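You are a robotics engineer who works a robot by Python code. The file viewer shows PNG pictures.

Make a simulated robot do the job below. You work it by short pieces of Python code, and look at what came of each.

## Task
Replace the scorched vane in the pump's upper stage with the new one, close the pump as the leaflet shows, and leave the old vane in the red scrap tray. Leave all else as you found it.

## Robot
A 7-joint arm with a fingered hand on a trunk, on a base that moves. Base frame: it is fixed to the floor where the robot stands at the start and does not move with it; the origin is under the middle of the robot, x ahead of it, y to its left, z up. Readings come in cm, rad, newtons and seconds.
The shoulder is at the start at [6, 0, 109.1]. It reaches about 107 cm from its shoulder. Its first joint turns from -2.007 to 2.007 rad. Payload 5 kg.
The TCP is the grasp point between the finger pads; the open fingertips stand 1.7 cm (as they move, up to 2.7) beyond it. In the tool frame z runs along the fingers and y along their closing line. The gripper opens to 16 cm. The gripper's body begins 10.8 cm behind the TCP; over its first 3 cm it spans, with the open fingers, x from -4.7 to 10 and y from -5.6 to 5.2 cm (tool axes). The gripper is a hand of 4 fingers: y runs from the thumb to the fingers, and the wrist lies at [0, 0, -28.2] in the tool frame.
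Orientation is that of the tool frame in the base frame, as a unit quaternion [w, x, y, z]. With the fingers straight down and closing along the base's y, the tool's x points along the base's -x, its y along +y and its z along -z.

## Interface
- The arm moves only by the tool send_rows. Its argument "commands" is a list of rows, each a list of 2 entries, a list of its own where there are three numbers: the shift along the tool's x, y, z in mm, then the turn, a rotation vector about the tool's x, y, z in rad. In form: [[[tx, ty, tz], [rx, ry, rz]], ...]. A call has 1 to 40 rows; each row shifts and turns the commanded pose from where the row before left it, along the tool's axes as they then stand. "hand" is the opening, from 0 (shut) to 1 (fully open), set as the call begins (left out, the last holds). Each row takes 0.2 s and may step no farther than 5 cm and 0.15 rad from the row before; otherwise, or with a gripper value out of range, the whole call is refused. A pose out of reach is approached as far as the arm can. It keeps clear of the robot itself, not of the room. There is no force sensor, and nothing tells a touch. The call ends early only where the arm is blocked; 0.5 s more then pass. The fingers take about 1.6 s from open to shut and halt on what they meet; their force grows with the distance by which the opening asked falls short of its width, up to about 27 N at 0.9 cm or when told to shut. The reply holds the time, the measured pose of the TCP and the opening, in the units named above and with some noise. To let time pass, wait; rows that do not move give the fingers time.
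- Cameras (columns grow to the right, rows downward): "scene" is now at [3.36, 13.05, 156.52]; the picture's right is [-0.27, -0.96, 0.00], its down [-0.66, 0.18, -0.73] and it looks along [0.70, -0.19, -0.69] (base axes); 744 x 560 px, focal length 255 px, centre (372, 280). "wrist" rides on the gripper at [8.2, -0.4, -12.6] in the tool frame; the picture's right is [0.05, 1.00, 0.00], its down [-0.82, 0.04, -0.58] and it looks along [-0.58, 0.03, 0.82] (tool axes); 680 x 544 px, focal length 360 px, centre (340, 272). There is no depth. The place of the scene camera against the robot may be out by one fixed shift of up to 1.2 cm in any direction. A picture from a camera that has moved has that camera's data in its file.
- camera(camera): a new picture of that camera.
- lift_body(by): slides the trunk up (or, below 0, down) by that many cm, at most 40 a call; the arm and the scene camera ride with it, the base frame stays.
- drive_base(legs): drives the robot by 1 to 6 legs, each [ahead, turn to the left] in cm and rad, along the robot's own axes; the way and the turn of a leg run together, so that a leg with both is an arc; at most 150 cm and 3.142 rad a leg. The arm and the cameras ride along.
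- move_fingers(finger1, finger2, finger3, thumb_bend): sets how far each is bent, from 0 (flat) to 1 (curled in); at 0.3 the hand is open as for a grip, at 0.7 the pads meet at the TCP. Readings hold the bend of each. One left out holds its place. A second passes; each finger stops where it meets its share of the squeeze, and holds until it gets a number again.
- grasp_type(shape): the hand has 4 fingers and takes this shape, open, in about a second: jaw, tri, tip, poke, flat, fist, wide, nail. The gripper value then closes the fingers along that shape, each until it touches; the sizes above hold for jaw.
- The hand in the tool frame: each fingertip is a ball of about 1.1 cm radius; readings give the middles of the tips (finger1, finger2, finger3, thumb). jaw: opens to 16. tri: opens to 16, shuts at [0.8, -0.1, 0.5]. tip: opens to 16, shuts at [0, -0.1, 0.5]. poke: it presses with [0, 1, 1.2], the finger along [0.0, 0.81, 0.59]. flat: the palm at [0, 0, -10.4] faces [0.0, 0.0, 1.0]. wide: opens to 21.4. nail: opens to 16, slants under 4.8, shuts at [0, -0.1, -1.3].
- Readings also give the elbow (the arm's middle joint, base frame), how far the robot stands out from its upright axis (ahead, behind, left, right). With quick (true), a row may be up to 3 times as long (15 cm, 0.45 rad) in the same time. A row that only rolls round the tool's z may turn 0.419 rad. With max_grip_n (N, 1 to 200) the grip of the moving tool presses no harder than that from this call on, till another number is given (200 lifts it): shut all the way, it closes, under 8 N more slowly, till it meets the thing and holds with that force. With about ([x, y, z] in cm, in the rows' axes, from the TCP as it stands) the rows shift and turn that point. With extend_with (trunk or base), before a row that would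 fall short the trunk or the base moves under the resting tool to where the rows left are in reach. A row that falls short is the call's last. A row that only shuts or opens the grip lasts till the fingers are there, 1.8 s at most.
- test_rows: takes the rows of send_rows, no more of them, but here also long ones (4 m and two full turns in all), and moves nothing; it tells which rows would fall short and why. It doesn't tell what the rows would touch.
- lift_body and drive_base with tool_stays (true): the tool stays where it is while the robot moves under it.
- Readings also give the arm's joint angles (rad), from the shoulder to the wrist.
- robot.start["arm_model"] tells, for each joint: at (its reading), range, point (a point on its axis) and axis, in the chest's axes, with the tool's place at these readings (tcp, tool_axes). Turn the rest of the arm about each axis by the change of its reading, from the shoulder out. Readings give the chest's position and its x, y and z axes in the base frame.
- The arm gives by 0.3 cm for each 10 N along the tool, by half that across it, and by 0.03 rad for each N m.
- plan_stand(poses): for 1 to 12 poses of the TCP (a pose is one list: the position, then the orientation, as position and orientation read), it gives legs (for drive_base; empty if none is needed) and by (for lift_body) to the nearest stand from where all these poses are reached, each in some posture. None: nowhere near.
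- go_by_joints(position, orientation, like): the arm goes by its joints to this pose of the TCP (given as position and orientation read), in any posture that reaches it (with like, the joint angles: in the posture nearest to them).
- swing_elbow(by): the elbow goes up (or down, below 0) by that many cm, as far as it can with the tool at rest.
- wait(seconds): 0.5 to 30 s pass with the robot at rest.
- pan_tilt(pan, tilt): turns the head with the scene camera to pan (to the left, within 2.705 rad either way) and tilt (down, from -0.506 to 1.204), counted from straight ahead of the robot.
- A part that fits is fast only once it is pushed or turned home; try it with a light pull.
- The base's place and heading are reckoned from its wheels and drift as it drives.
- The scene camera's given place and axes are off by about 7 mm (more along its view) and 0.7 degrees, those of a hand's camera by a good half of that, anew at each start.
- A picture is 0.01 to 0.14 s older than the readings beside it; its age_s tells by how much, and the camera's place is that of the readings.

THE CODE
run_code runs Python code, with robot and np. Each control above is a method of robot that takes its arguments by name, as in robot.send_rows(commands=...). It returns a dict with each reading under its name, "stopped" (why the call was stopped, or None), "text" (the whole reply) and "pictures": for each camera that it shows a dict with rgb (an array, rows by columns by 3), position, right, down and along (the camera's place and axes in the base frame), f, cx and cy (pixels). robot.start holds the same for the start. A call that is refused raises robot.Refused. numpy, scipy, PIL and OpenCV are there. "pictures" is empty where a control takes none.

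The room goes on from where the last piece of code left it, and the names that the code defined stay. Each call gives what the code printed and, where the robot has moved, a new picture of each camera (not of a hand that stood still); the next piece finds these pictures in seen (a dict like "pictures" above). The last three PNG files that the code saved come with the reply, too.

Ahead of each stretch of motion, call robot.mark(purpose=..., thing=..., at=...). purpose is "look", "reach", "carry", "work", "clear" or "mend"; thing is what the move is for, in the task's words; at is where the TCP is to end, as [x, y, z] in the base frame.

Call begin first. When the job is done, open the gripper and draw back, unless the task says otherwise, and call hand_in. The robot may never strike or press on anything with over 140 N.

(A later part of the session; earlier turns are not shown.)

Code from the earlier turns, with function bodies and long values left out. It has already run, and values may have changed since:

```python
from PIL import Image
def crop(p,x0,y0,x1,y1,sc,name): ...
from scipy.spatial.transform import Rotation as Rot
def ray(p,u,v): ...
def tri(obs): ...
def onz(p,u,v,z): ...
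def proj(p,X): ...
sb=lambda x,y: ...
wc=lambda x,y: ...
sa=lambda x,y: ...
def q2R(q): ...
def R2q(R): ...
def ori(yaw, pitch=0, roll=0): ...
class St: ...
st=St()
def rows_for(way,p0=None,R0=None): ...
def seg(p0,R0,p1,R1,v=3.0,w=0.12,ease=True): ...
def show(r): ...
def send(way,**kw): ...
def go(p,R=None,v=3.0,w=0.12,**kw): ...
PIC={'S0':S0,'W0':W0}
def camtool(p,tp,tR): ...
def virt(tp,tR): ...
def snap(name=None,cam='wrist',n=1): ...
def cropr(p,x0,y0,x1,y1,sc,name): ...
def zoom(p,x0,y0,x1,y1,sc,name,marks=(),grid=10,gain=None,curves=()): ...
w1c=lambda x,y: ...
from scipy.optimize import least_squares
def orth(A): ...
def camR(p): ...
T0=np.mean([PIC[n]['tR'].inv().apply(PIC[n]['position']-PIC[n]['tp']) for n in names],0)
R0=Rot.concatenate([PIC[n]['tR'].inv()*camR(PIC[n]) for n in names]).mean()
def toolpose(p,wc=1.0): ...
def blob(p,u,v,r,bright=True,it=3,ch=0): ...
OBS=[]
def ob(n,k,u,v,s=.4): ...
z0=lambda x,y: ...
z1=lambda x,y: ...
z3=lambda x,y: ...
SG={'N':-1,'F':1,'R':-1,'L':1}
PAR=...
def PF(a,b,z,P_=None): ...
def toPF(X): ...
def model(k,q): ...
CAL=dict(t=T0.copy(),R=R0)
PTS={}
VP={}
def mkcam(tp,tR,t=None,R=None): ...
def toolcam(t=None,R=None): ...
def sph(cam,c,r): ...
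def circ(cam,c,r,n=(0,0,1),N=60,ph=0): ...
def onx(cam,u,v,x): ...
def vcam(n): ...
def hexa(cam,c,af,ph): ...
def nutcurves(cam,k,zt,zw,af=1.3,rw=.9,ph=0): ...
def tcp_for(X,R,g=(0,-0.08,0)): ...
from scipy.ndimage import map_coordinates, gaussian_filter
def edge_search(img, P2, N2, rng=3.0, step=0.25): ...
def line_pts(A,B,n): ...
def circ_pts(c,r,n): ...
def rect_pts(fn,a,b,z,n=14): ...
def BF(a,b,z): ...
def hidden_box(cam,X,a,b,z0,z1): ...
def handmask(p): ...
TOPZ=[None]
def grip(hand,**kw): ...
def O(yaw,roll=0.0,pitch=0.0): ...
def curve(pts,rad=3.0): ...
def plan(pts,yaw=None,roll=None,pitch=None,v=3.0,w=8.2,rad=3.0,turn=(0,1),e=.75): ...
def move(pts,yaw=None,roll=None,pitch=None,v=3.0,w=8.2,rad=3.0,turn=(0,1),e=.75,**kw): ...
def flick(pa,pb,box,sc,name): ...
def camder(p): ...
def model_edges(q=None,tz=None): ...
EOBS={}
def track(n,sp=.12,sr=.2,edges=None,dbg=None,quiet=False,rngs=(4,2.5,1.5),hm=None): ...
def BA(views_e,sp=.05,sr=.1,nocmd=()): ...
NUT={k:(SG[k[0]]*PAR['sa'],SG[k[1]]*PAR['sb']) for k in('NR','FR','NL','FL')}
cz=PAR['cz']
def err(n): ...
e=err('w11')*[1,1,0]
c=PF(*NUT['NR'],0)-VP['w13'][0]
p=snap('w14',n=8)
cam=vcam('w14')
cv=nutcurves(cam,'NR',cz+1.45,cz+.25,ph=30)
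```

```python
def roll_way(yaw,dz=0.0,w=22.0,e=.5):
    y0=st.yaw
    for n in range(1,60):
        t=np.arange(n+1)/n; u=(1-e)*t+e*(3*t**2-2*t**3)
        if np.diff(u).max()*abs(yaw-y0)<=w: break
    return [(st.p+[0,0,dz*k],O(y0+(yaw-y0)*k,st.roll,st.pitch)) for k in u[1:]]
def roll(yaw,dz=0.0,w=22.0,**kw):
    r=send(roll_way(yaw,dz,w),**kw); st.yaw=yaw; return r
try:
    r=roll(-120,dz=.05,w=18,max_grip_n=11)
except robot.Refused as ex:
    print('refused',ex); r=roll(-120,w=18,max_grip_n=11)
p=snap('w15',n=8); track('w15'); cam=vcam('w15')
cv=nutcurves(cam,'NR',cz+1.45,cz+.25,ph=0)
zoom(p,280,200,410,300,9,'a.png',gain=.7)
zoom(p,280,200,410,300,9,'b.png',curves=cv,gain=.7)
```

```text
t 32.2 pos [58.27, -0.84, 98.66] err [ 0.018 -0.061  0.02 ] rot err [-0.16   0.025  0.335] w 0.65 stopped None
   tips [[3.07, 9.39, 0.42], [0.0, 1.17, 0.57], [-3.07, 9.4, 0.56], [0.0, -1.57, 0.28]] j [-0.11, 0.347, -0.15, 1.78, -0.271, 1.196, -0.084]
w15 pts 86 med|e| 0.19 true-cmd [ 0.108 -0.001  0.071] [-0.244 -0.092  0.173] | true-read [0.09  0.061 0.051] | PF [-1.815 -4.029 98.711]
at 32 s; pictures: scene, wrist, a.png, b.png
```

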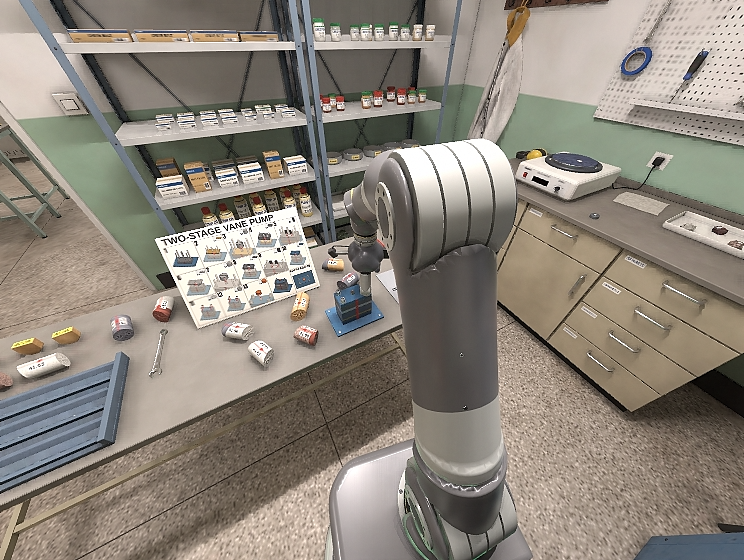

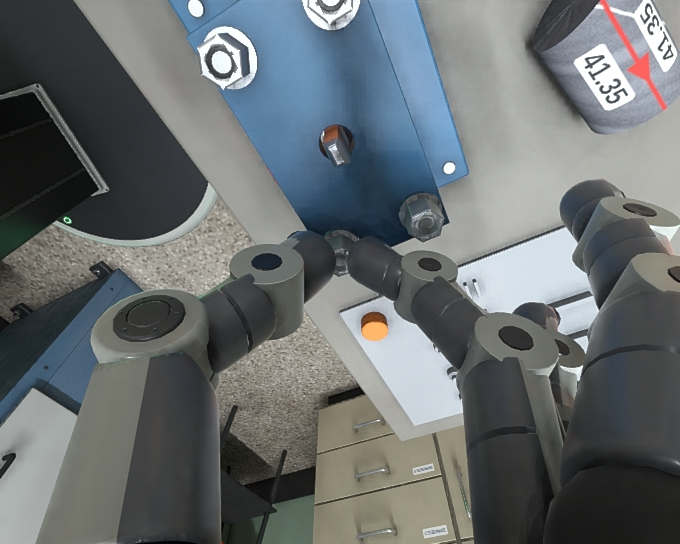

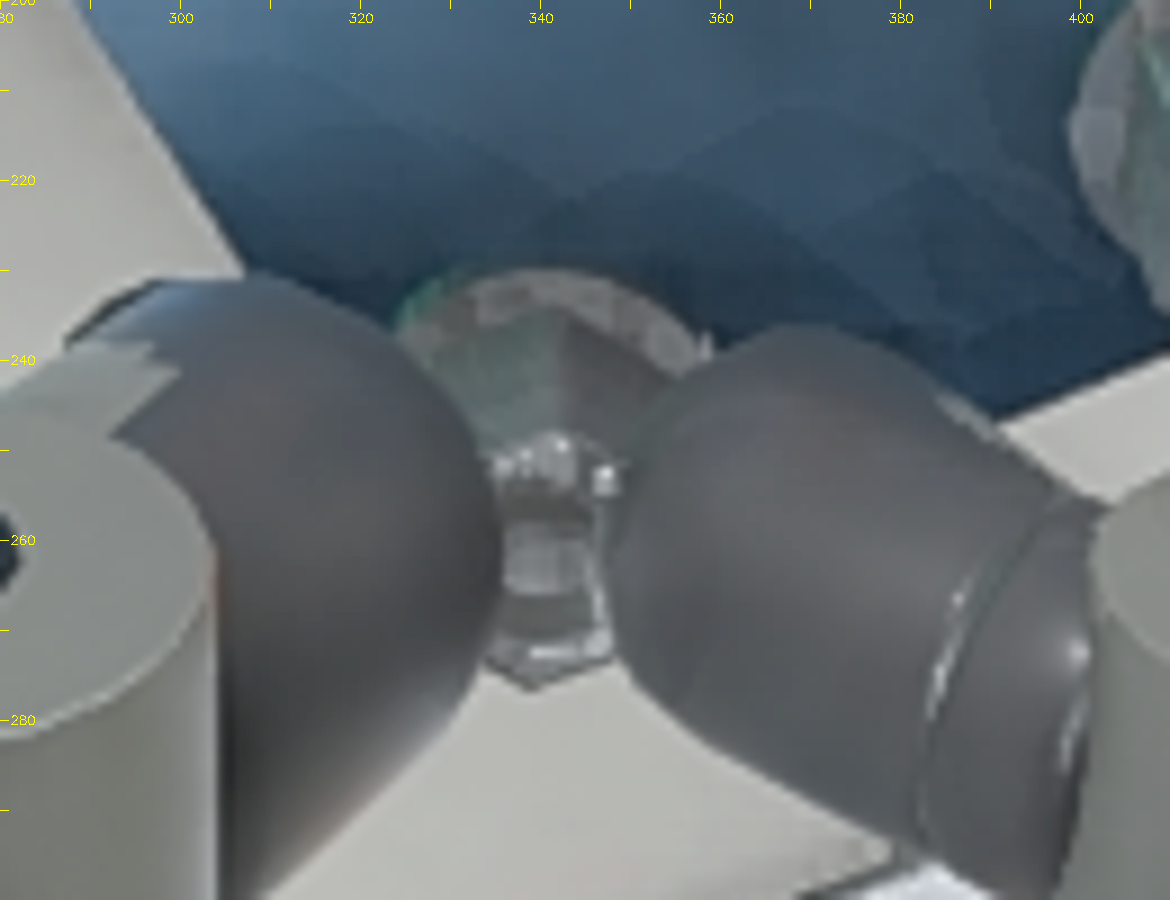

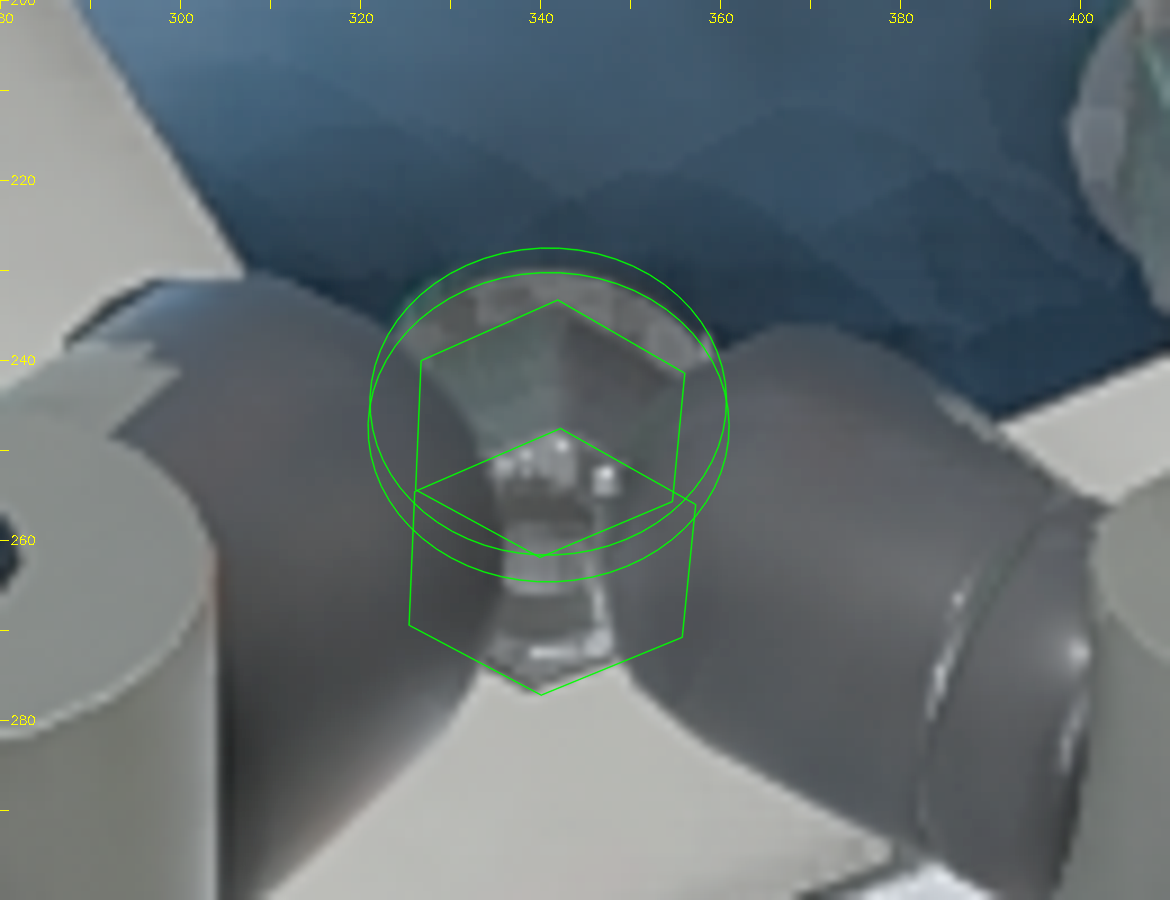

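```python
def reopen(yaw,dz=0.0,hand=.14,hold=2,w=23.0):
    way=[(st.p.copy(),st.R)]*hold+roll_way(yaw,dz,w)
    r=send(way,hand=hand); st.yaw=yaw; return r
r=reopen(-240,dz=-.03,hold=3)
p=snap('w16',n=10); track('w16'); cam=vcam('w16')
def pair(items,box,sc,name,gain=.7):
    ims=[zoom(p_,*box,sc,'_t.png',curves=c_,gain=gain) for p_,c_ in items]
    Image.fromarray(np.hstack(ims)).save(name)
pair([(PIC['w12'],nutcurves(vcam('w12'),'NR',cz+1.45,cz+.25)),(p,nutcurves(cam,'NR',cz+1.45,cz+.25))],(310,220,375,290),11,'a.png')
pair([(PIC['w12'],[]),(p,[])],(310,220,375,290),11,'b.png')
```

```text
t 35.7 pos [58.32, -0.83, 98.67] err [ 0.068 -0.051  0.06 ] rot err [ 0.     0.    -0.256] w 2.34 stopped None
   tips [[3.0, 12.43, -1.51], [0.06, 2.15, 0.63], [-3.05, 12.37, -1.44], [0.05, -2.41, 0.44]] j [-0.421, 0.387, -0.534, 1.782, -0.108, 1.215, 1.88]
w16 pts 88 med|e| 0.16 true-cmd [ 0.104 -0.01   0.092] [ 0.092  0.045 -0.369] | true-read [0.037 0.042 0.032] | PF [-1.82  -4.037 98.702]
at 36 s; pictures: scene, wrist, a.png, _t.png, b.png
```

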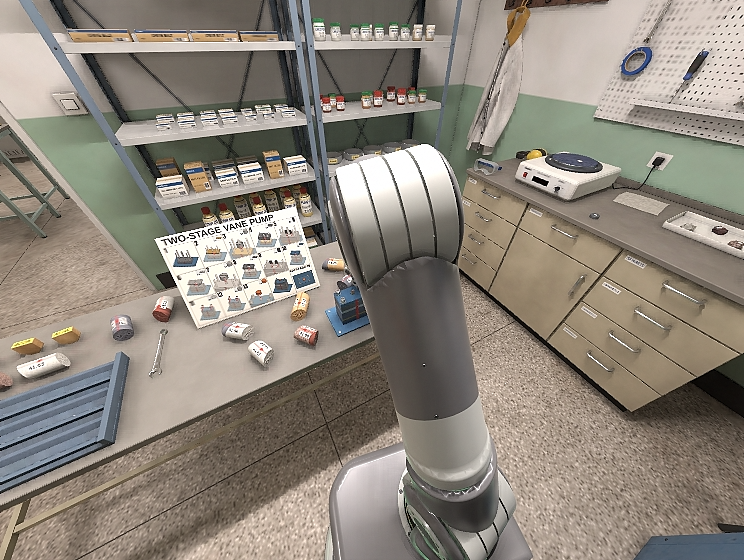

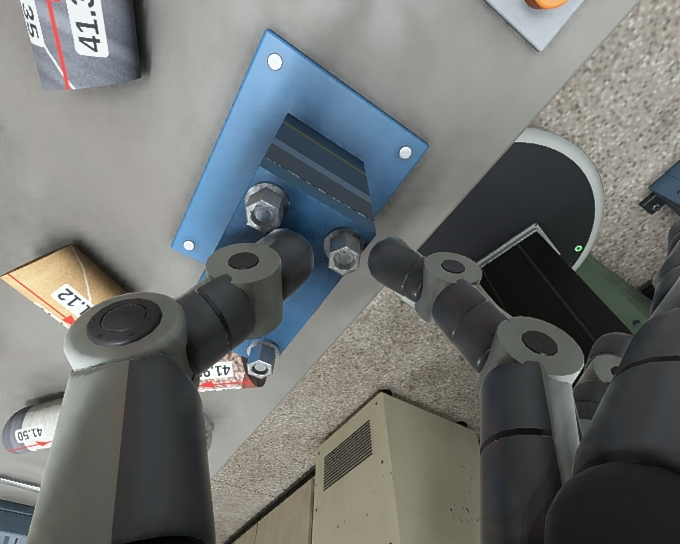

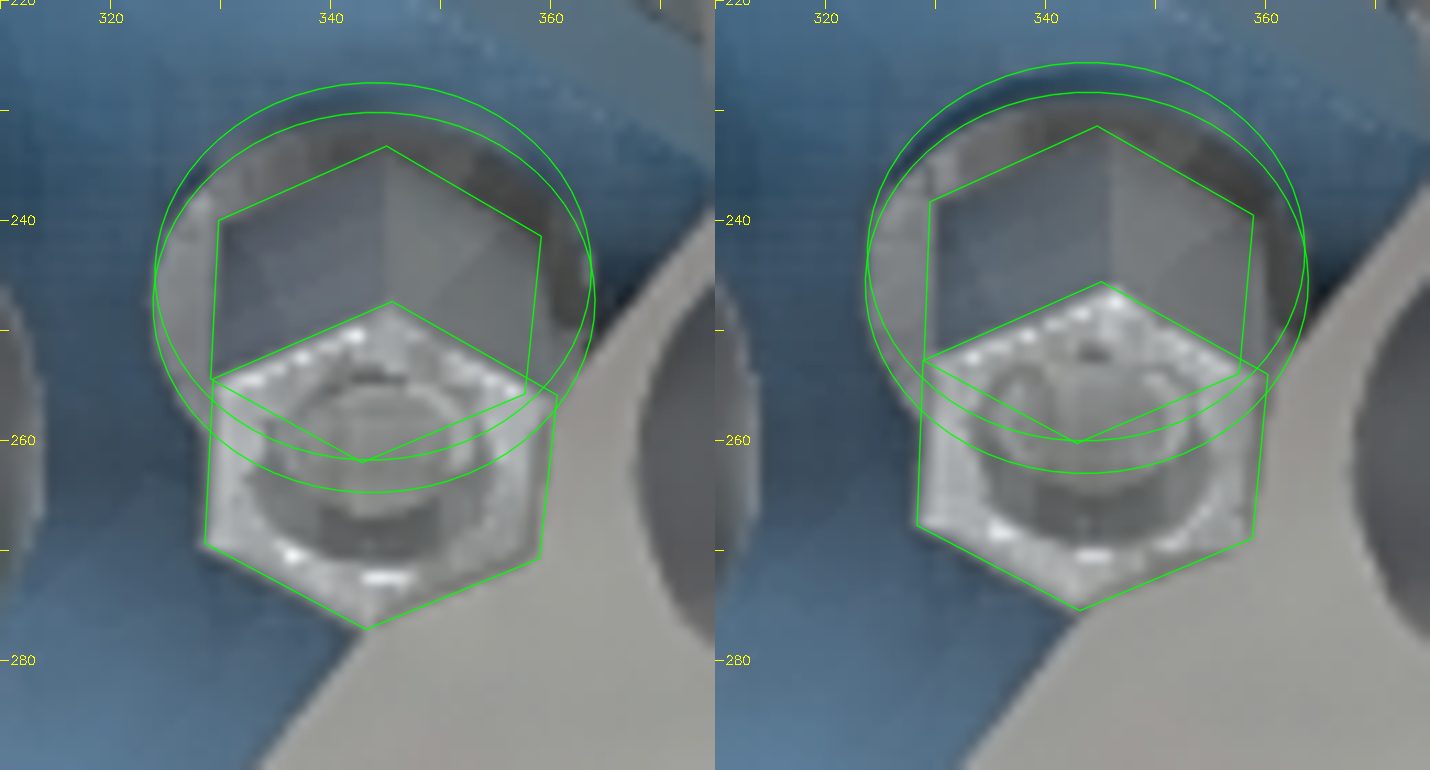

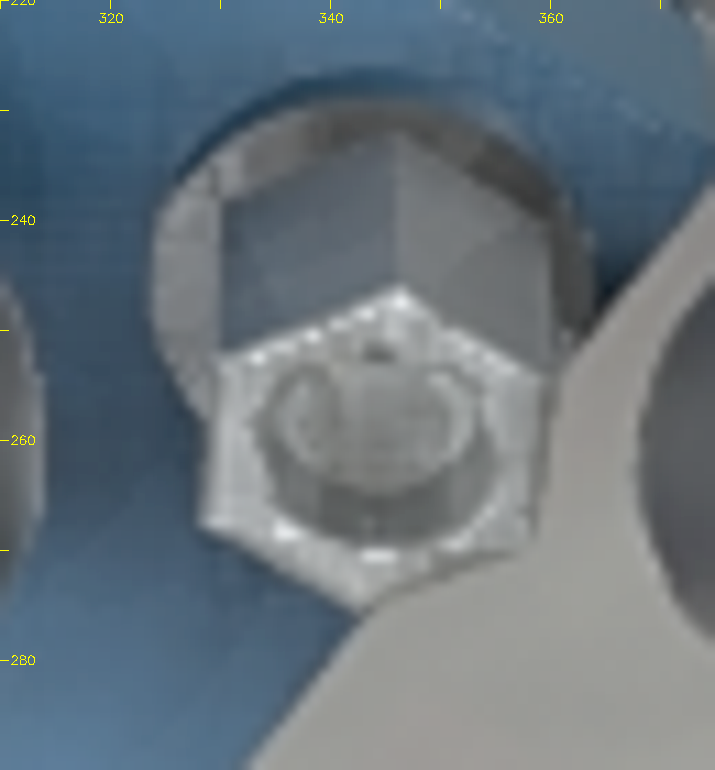

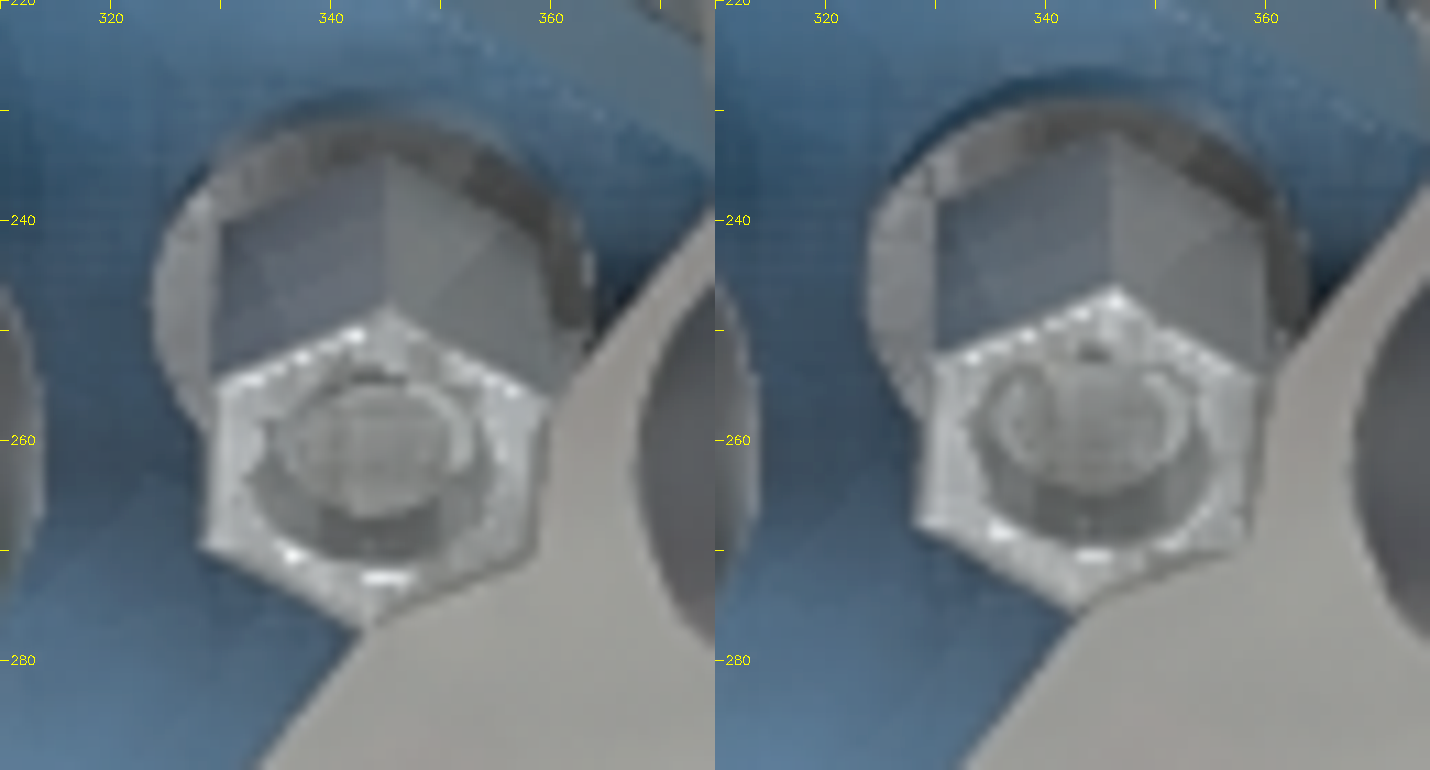

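```python
print(st.last['bend'],st.last['text'])
def tr(yaws):
    way=[];y=st.yaw
    for y1 in yaws:
        n=int(np.ceil(abs(y1-y)/22))
        way+=[(st.p,O(y+(y1-y)*(i+1)/n)) for i in range(n)]; y=y1
    return robot.test_rows(commands=rows_for(way))['text']
print(tr([-300,60])); print(tr([60])); print(tr([-330]));print(tr([120]))
```

```text
[0.02, 0.64, 0.01, 0.64] t: 35.7
position: [58.32, -0.83, 98.67]
orientation: [0.0, 0.913, -0.408, 0.0]
gripper_width: 2.34
shape: tip
bend: [0.02, 0.64, 0.01, 0.64]
fingertips: [[3.0, 12.43, -1.51], [0.06, 2.15, 0.63], [-3.05, 12.37, -1.44], [0.05, -2.41, 0.44]]
joint angles: [-0.421, 0.387, -0.534, 1.782, -0.108, 1.215, 1.88]
elbow: [22.72, 5.43, 143.58]
joints allow a turn about the tool's z of: [2.793, -5.236]
trunk travel left (down, up): [-70.0, 29.0]
robot x, y, heading: [0.05, -0.23, 0.005]
stands out: [66.5, 30.2, 34.5, 34.5]
chest position: [-0.05, -0.02, 109.03]
chest axes: [[1.0, 0.0, -0.0003], [0.0, 1.0, -0.0002], [0.0003, 0.0002, 1.0]]
head pan, tilt: [-0.271, 0.759]
every row is in reach
fingertips at the last pose, as now bent (base frame): [[45.5, 0.1, 100.2], [56.2, -0.1, 98.1], [47.4, 5.8, 100.2], [60.5, -1.5, 98.3]]
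every row is in reach
fingertips at the last pose, as now bent (base frame): [[45.5, 0.1, 100.2], [56.2, -0.1, 98.1], [47.4, 5.9, 100.2], [60.5, -1.5, 98.3]]
every row is in reach
fingertips at the last pose, as now bent (base frame): [[47.7, 6.4, 100.2], [56.8, 0.8, 98.1], [52.2, 10.4, 100.2], [59.9, -2.6, 98.3]]
would fall short: row 16, 17 (row 16: joint 7 at its end (1 is at the shoulder); short by 0.1 cm and 0.279 rad; another posture of the arm reaches the last pose; with extend_with the robot looks for a place from which the rows are in reach)
fingertips at the last pose, as now bent (base frame): [[51.1, -11.4, 100.2], [56.6, -2.3, 98.1], [47.0, -6.9, 100.2], [60.0, 0.8, 98.3]]
at 36 s; pictures: scene, wrist
```

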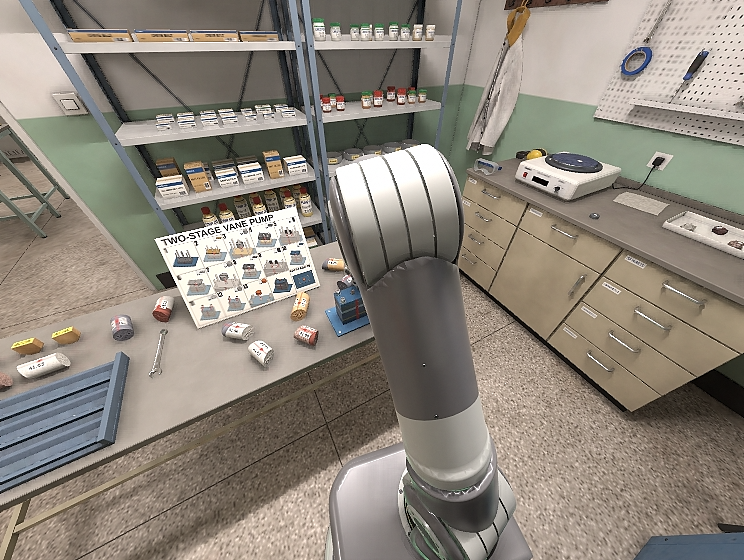

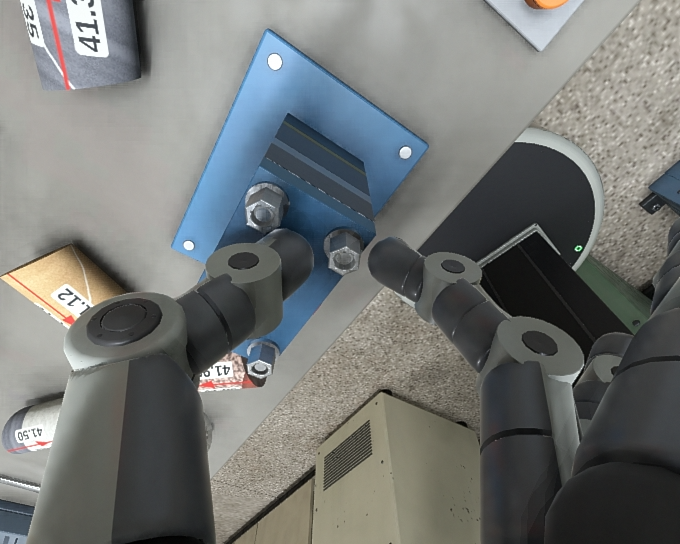

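```python
def fingers(**kw):
    r=robot.move_fingers(**kw); st.last=r; print('fingers t',r['t'],'w',r['gripper_width'],'bend',r['bend'],'tips',r['fingertips']); return r
r=fingers(finger1=0.0,finger3=0.0,finger2=.76,thumb_bend=.76)
p=snap('w17',n=4)
r=roll(-90,dz=.1,w=20)
p=snap('w18',n=8); track('w18'); cam=vcam('w18')
print(r['bend'])
zoom(p,260,180,500,320,6,'a.png',gain=.7,curves=nutcurves(cam,'FR',cz+1.45,cz+.25))
zoom(PIC['w17'],280,200,410,300,9,'b.png',gain=.7)
```

```text
fingers t 36.6 w 13.1 bend [0.0, 0.68, 0.0, 0.67] tips [[3.05, 12.59, -1.69], [-0.01, 1.7, 0.47], [-3.03, 12.62, -1.64], [-0.02, -1.55, 0.24]]
t 39.7 pos [58.04, -0.93, 98.8] err [-0.212 -0.151  0.09 ] rot err [-0.267  0.216  0.152] w 13.11 stopped None
   tips [[3.05, 12.59, -1.69], [0.07, 1.58, 0.5], [-3.03, 12.62, -1.64], [0.0, -1.44, 0.32]] j [-0.028, 0.342, -0.051, 1.784, -0.314, 1.197, -0.571]
w18 pts 84 med|e| 0.16 true-cmd [-0.086 -0.129  0.009] [-0.415  0.177  0.153] | true-read [ 0.126  0.023 -0.081] | PF [-2.032 -4.113 98.719]
[0.0, 0.68, 0.0, 0.67]
at 40 s; pictures: scene, wrist, a.png, b.png
```

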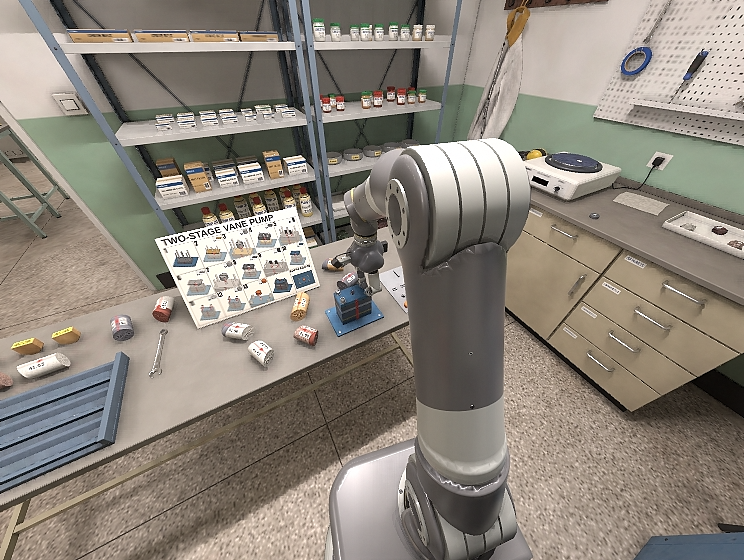

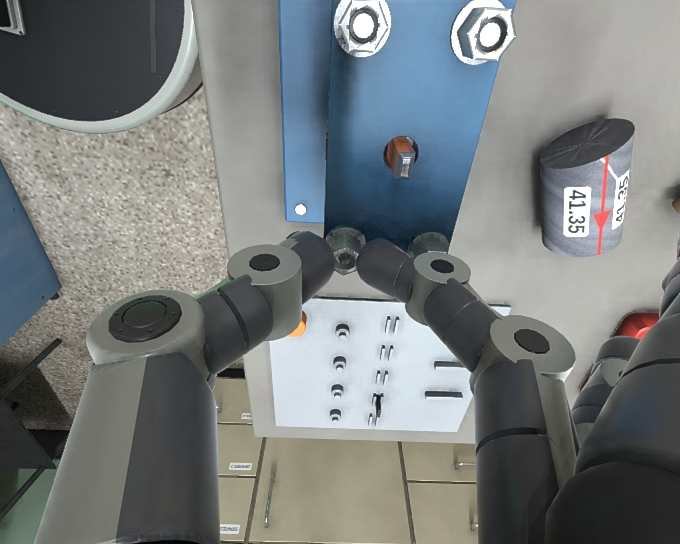

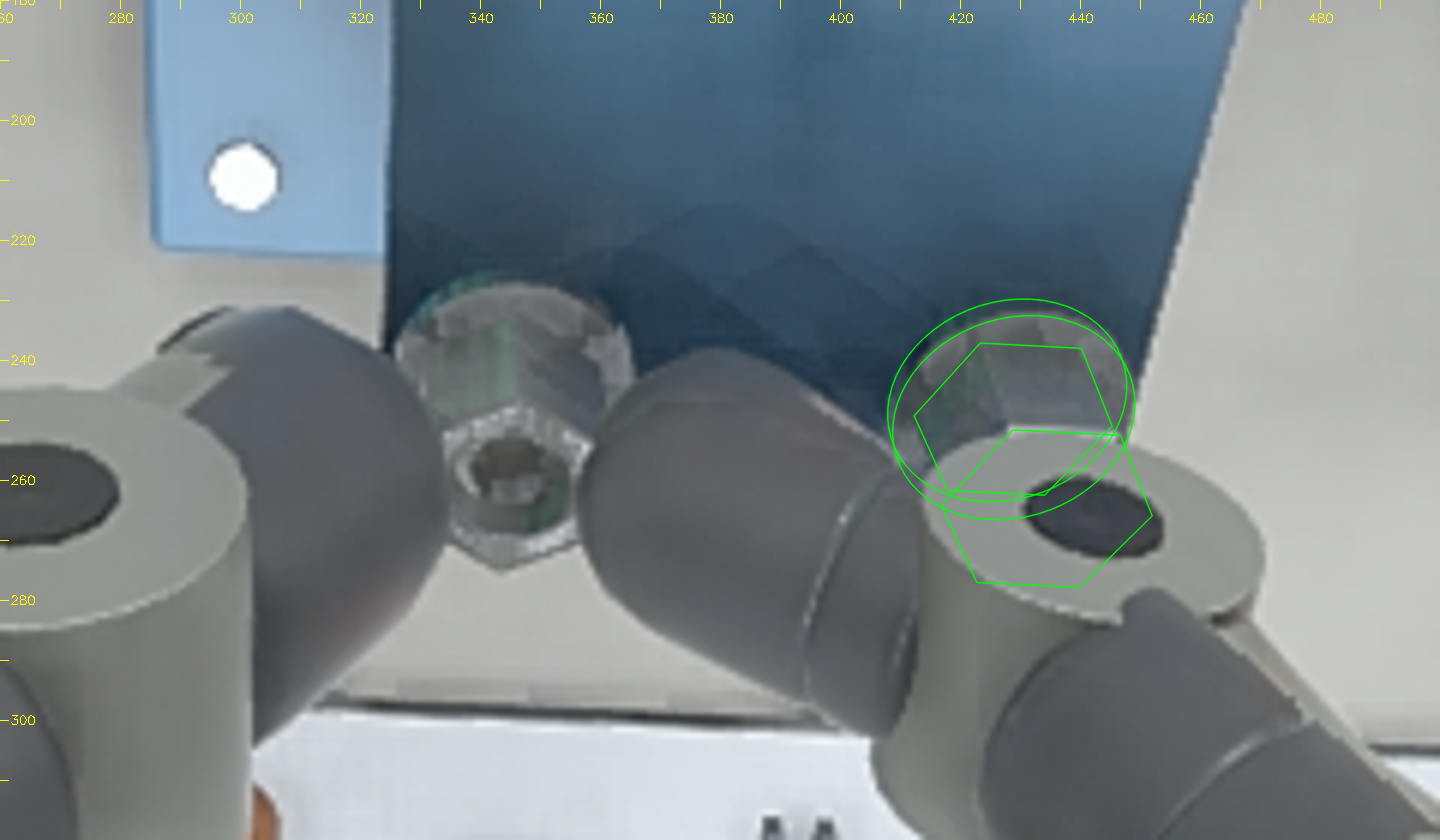

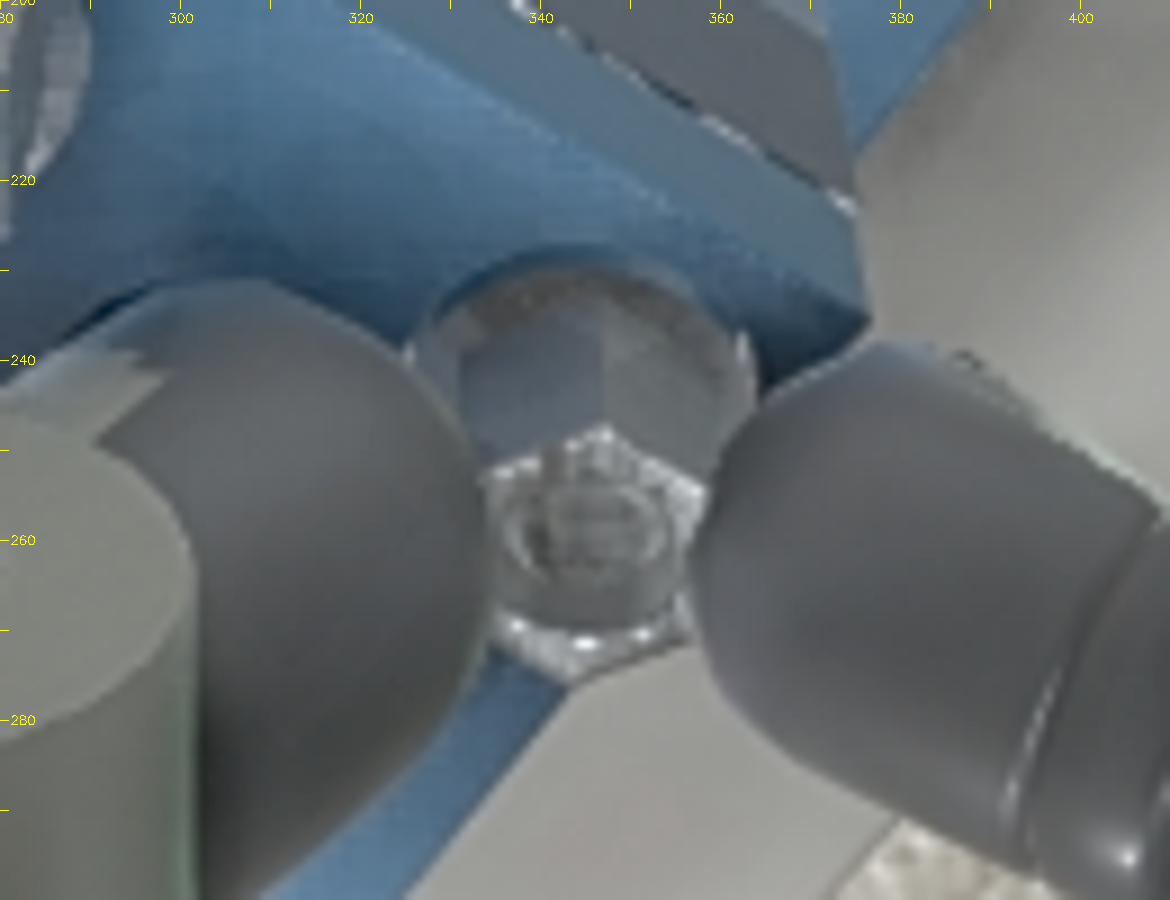

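```python
def orbit_way(yaw,axis,g,dz=0.0,w=22.0,e=.5):
    # axis: commanded xy of the nut's axis; g: where the nut sits in the tool frame
    out=[]; W=roll_way(yaw,dz,w,e); n=len(W)
    d0=st.p-(np.r_[axis[:2],st.p[2]]-st.R.apply([g[0],g[1],0])); d0[2]=0
    for i,(p_,R_) in enumerate(W):
        q=np.r_[axis[:2],p_[2]]-R_.apply([g[0],g[1],0])+d0*max(0,1-(i+1)/min(n,4))
        out.append((q,R_))
    return out
def nut_fit(n,k,z0,ph0,show_=None,fixph=False):
    # fits the height of the nut's top and its angle to the picture's edges
    p=PIC[n]; cam=vcam(n); img=p['rgb'].astype(float); a,b=NUT[k]
    def pts(z,ph,af=1.27):
        an=np.radians(PAR['yaw']+ph+60*np.arange(7)); V=PF(a,b,z)+af/np.sqrt(3)*np.c_[np.cos(an),np.sin(an),0*an]
        L=[line_pts(V[i],V[i+1],7) for i in range(6)]
        return np.vstack([l[0] for l in L]),np.vstack([l[1] for l in L])
    gi=np.stack([gaussian_filter(img[...,c],.5) for c in range(3)],-1); best=[]
    tcs=[(proj(toolcam(),p['tips'][i]),r_*360/15.3) for i,r_ in((1,1.05),(3,1.22))]
    for z in z0+np.arange(-.3,.31,.015):
        for ph in ([ph0] if fixph else ph0+np.arange(-30,30,2.)):
            X,D=pts(z,ph); U=proj(cam,X); T=proj(cam,X+.01*D)-U; T/=np.linalg.norm(T,axis=1)[:,None]; N=np.c_[-T[:,1],T[:,0]]
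            ok=np.all([np.linalg.norm(U-c_,axis=1)>r_+.5 for c_,r_ in tcs],0)
            f=lambda Q:np.stack([map_coordinates(gi[...,c],[Q[:,1]-.5,Q[:,0]-.5],order=1) for c in range(3)],-1)
            g=np.linalg.norm(f(U+.7*N)-f(U-.7*N),axis=1)
            best.append((np.sqrt(g[ok]).mean(),z,ph))
    s,z,ph=max(best); print(n,k,'nut top above seat %.3f'%(z-cz-1.45),'angle %.0f'%ph,'score %.1f'%s)
    if show_:
        u=proj(cam,PF(a,b,z)); box=(u[0]-36,u[1]-48,u[0]+36,u[1]+26)
        A=zoom(p,*box,9,show_,gain=.7); B=zoom(p,*box,9,show_,gain=.7,curves=[hexa(cam,PF(a,b,z),1.27,ph),hexa(cam,PF(a,b,z-1.2),1.27,ph),circ(cam,PF(a,b,cz+.25),.9)])
        Image.fromarray(np.hstack([A,B])).save(show_)
    return z,ph
nut_fit('w12','NR',cz+1.45,0); nut_fit('w16','NR',cz+1.45,0); nut_fit('w18','NR',cz+1.5,30)
ax=PF(*NUT['NR'],0)-[.04,-.04,0]
try:
    r=send(orbit_way(60,ax,(0,.12),dz=.07,w=20)); st.yaw=60
except robot.Refused as ex:
    print('refused',ex); r=roll(60,dz=.07,w=20)
p=snap('w19',n=8); track('w19')
nut_fit('w19','NR',cz+1.6,0,'a.png')
```

```text
w12 NR nut top above seat 0.045 angle 2 score 8.3
w16 NR nut top above seat 0.030 angle -4 score 7.5
w18 NR nut top above seat 0.080 angle 28 score 8.2
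t 42.3 pos [58.56, -0.7, 98.76] err [ 0.184  0.153 -0.02 ] rot err [-0.025 -0.16   0.335] w 13.06 stopped None
   tips [[3.05, 12.59, -1.69], [0.03, 1.7, 0.5], [-3.03, 12.62, -1.64], [0.0, -1.44, 0.32]] j [0.424, 0.38, 0.499, 1.778, -0.541, 1.211, -3.014]
w19 pts 84 med|e| 0.25 true-cmd [ 0.034 -0.074  0.006] [ 0.318 -0.289  0.188] | true-read [-0.15  -0.227  0.026] | PF [-1.797 -4.184 98.786]
w19 NR nut top above seat 0.045 angle -2 score 8.6
at 42 s; pictures: scene, wrist, a.png
```

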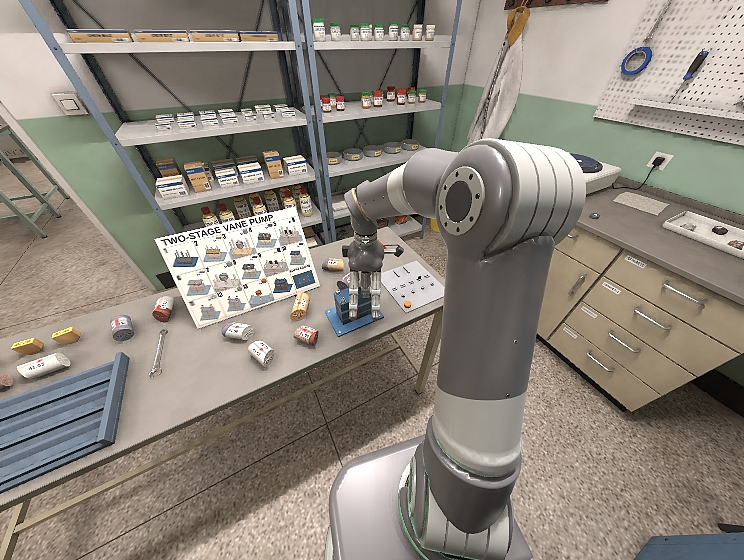

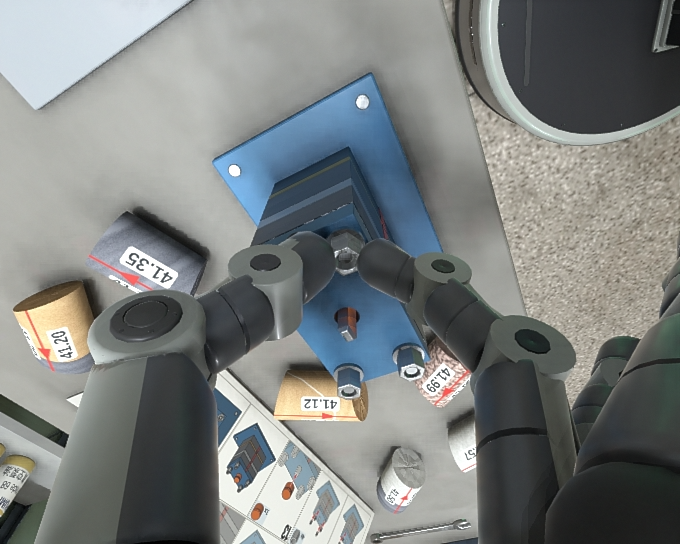

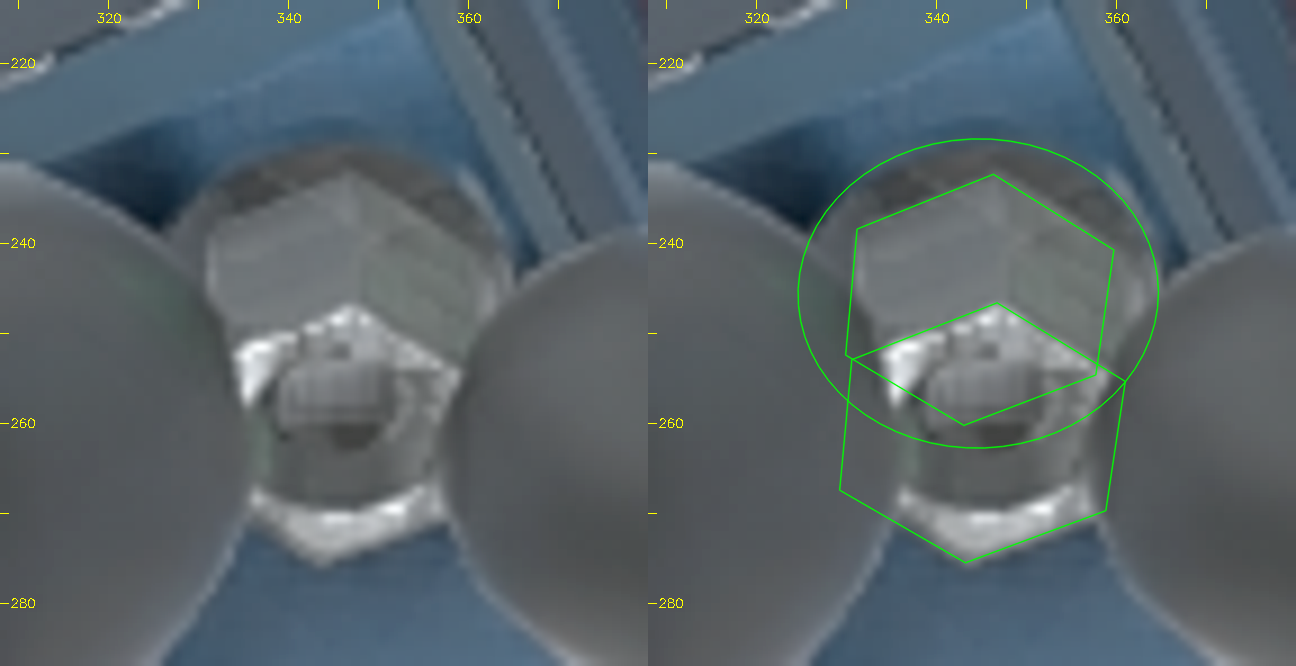

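```python
def covercurve(cam,z=None):
    z=z or cz; return proj(cam,np.array([PF(a*2.9,b*5.28,z) for a,b in((-1,-1),(1,-1),(1,1),(-1,1),(-1,-1))]))
ims=[]
for n in('w12','w16','w18','w19'):
    cam=vcam(n); a,b=NUT['NR']
    ims.append(zoom(PIC[n],305,205,385,285,8,'a.png',gain=.7,curves=[covercurve(cam),circ(cam,PF(a,b,PAR['sz']),.3),circ(cam,PF(a,b,cz+.25),.9)]))
Image.fromarray(np.vstack([np.hstack(ims[:2]),np.hstack(ims[2:])])).save('a.png')
_=track('w19',dbg='b.png')
```

```text
w19 pts 84 med|e| 0.25 true-cmd [ 0.034 -0.074  0.006] [ 0.318 -0.289  0.188] | true-read [-0.15  -0.227  0.026] | PF [-1.797 -4.184 98.786]
at 42 s; pictures: a.png, b.png
```

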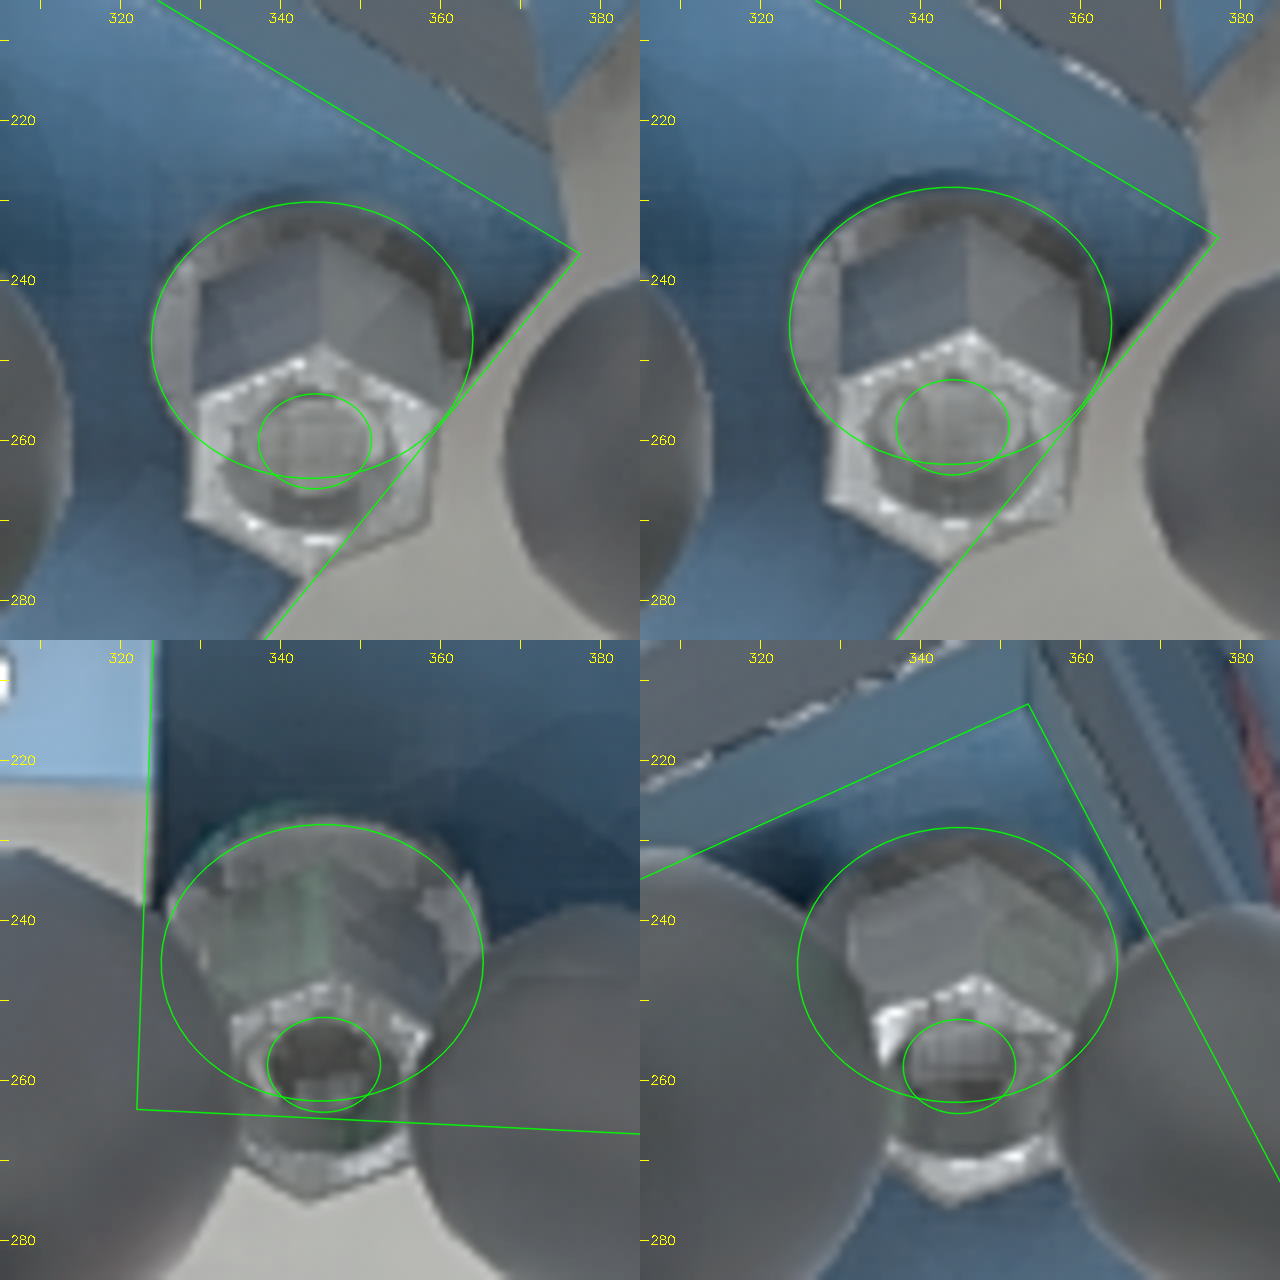

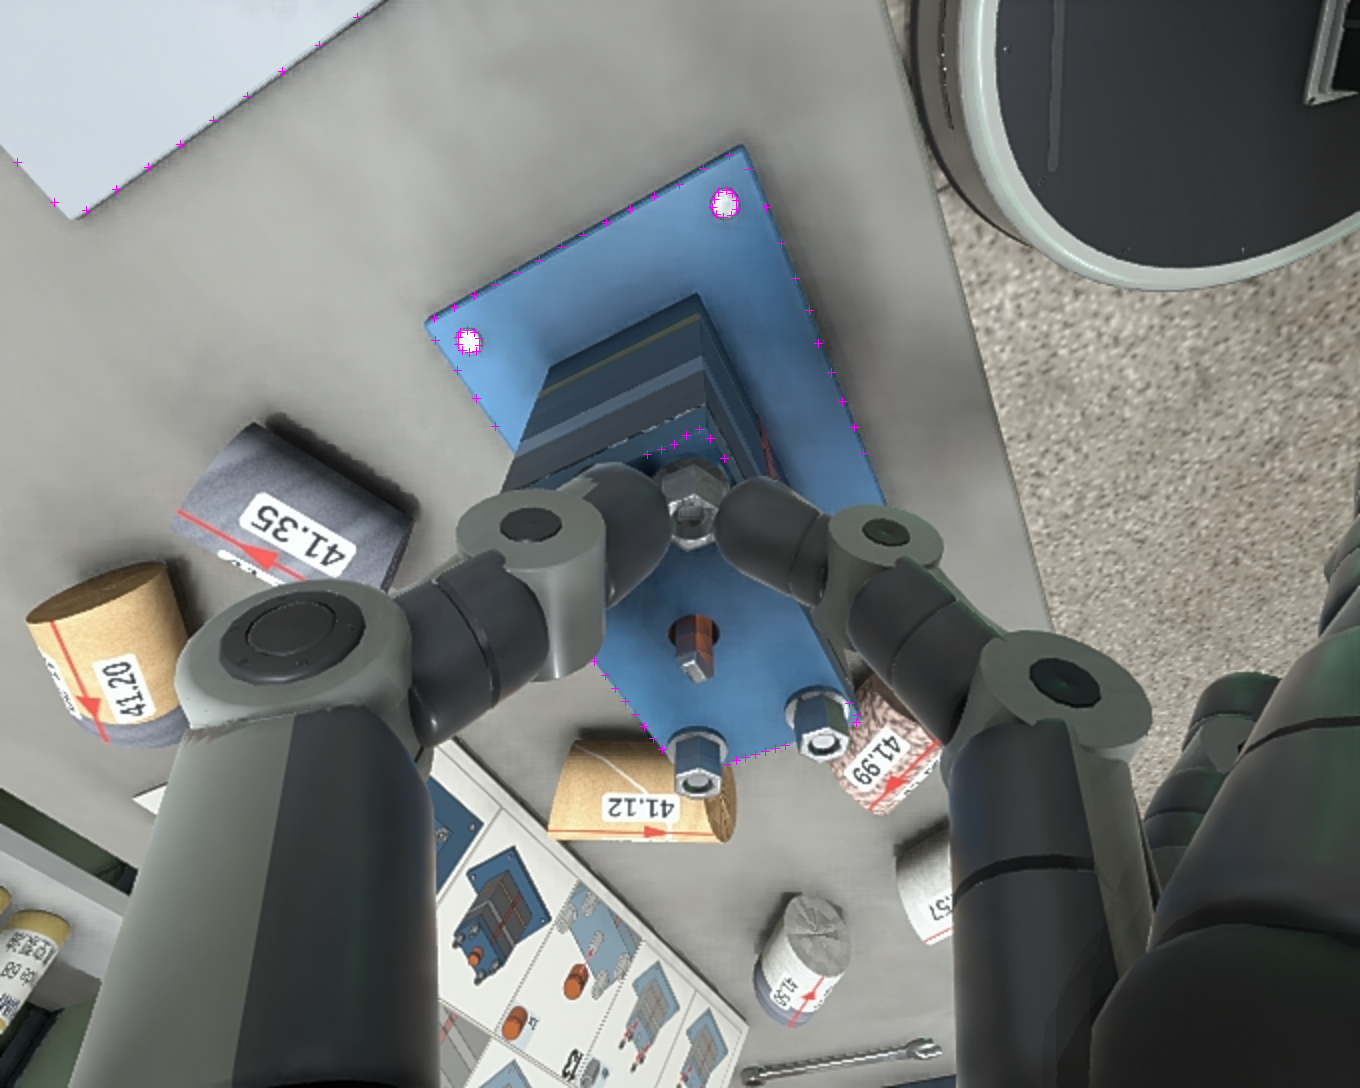

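```python
r=send([(st.p+[0,0,h],st.R) for h in(.1,.2,.3)])
p=snap('w20',n=8); track('w20')
def nutview(ns,k,name,box=(305,205,385,285),sc=8):
    ims=[]
    for n in ns:
        cam=vcam(n); a,b=NUT[k]
        ims.append(zoom(PIC[n],*box,sc,name,gain=.7,curves=[covercurve(cam),circ(cam,PF(a,b,PAR['sz']),.3),circ(cam,PF(a,b,cz+.25),.9)]))
    Image.fromarray(np.hstack(ims)).save(name)
nutview(['w19','w20'],'NR','a.png')
```

```text
t 43.4 pos [58.42, -0.83, 99.2] err [0.044 0.023 0.12 ] rot err [ 0.135 -0.185  0.242] w 12.92 stopped None
   tips [[3.05, 12.59, -1.69], [0.07, 1.59, 0.49], [-3.03, 12.62, -1.64], [0.06, -1.28, 0.16]] j [0.424, 0.379, 0.499, 1.772, -0.541, 1.222, -3.018]
w20 pts 81 med|e| 0.25 true-cmd [ 0.071 -0.045  0.086] [ 0.328 -0.229  0.049] | true-read [ 0.027 -0.069 -0.034] | PF [-1.755 -4.164 99.166]
at 43 s; pictures: scene, wrist, a.png
```

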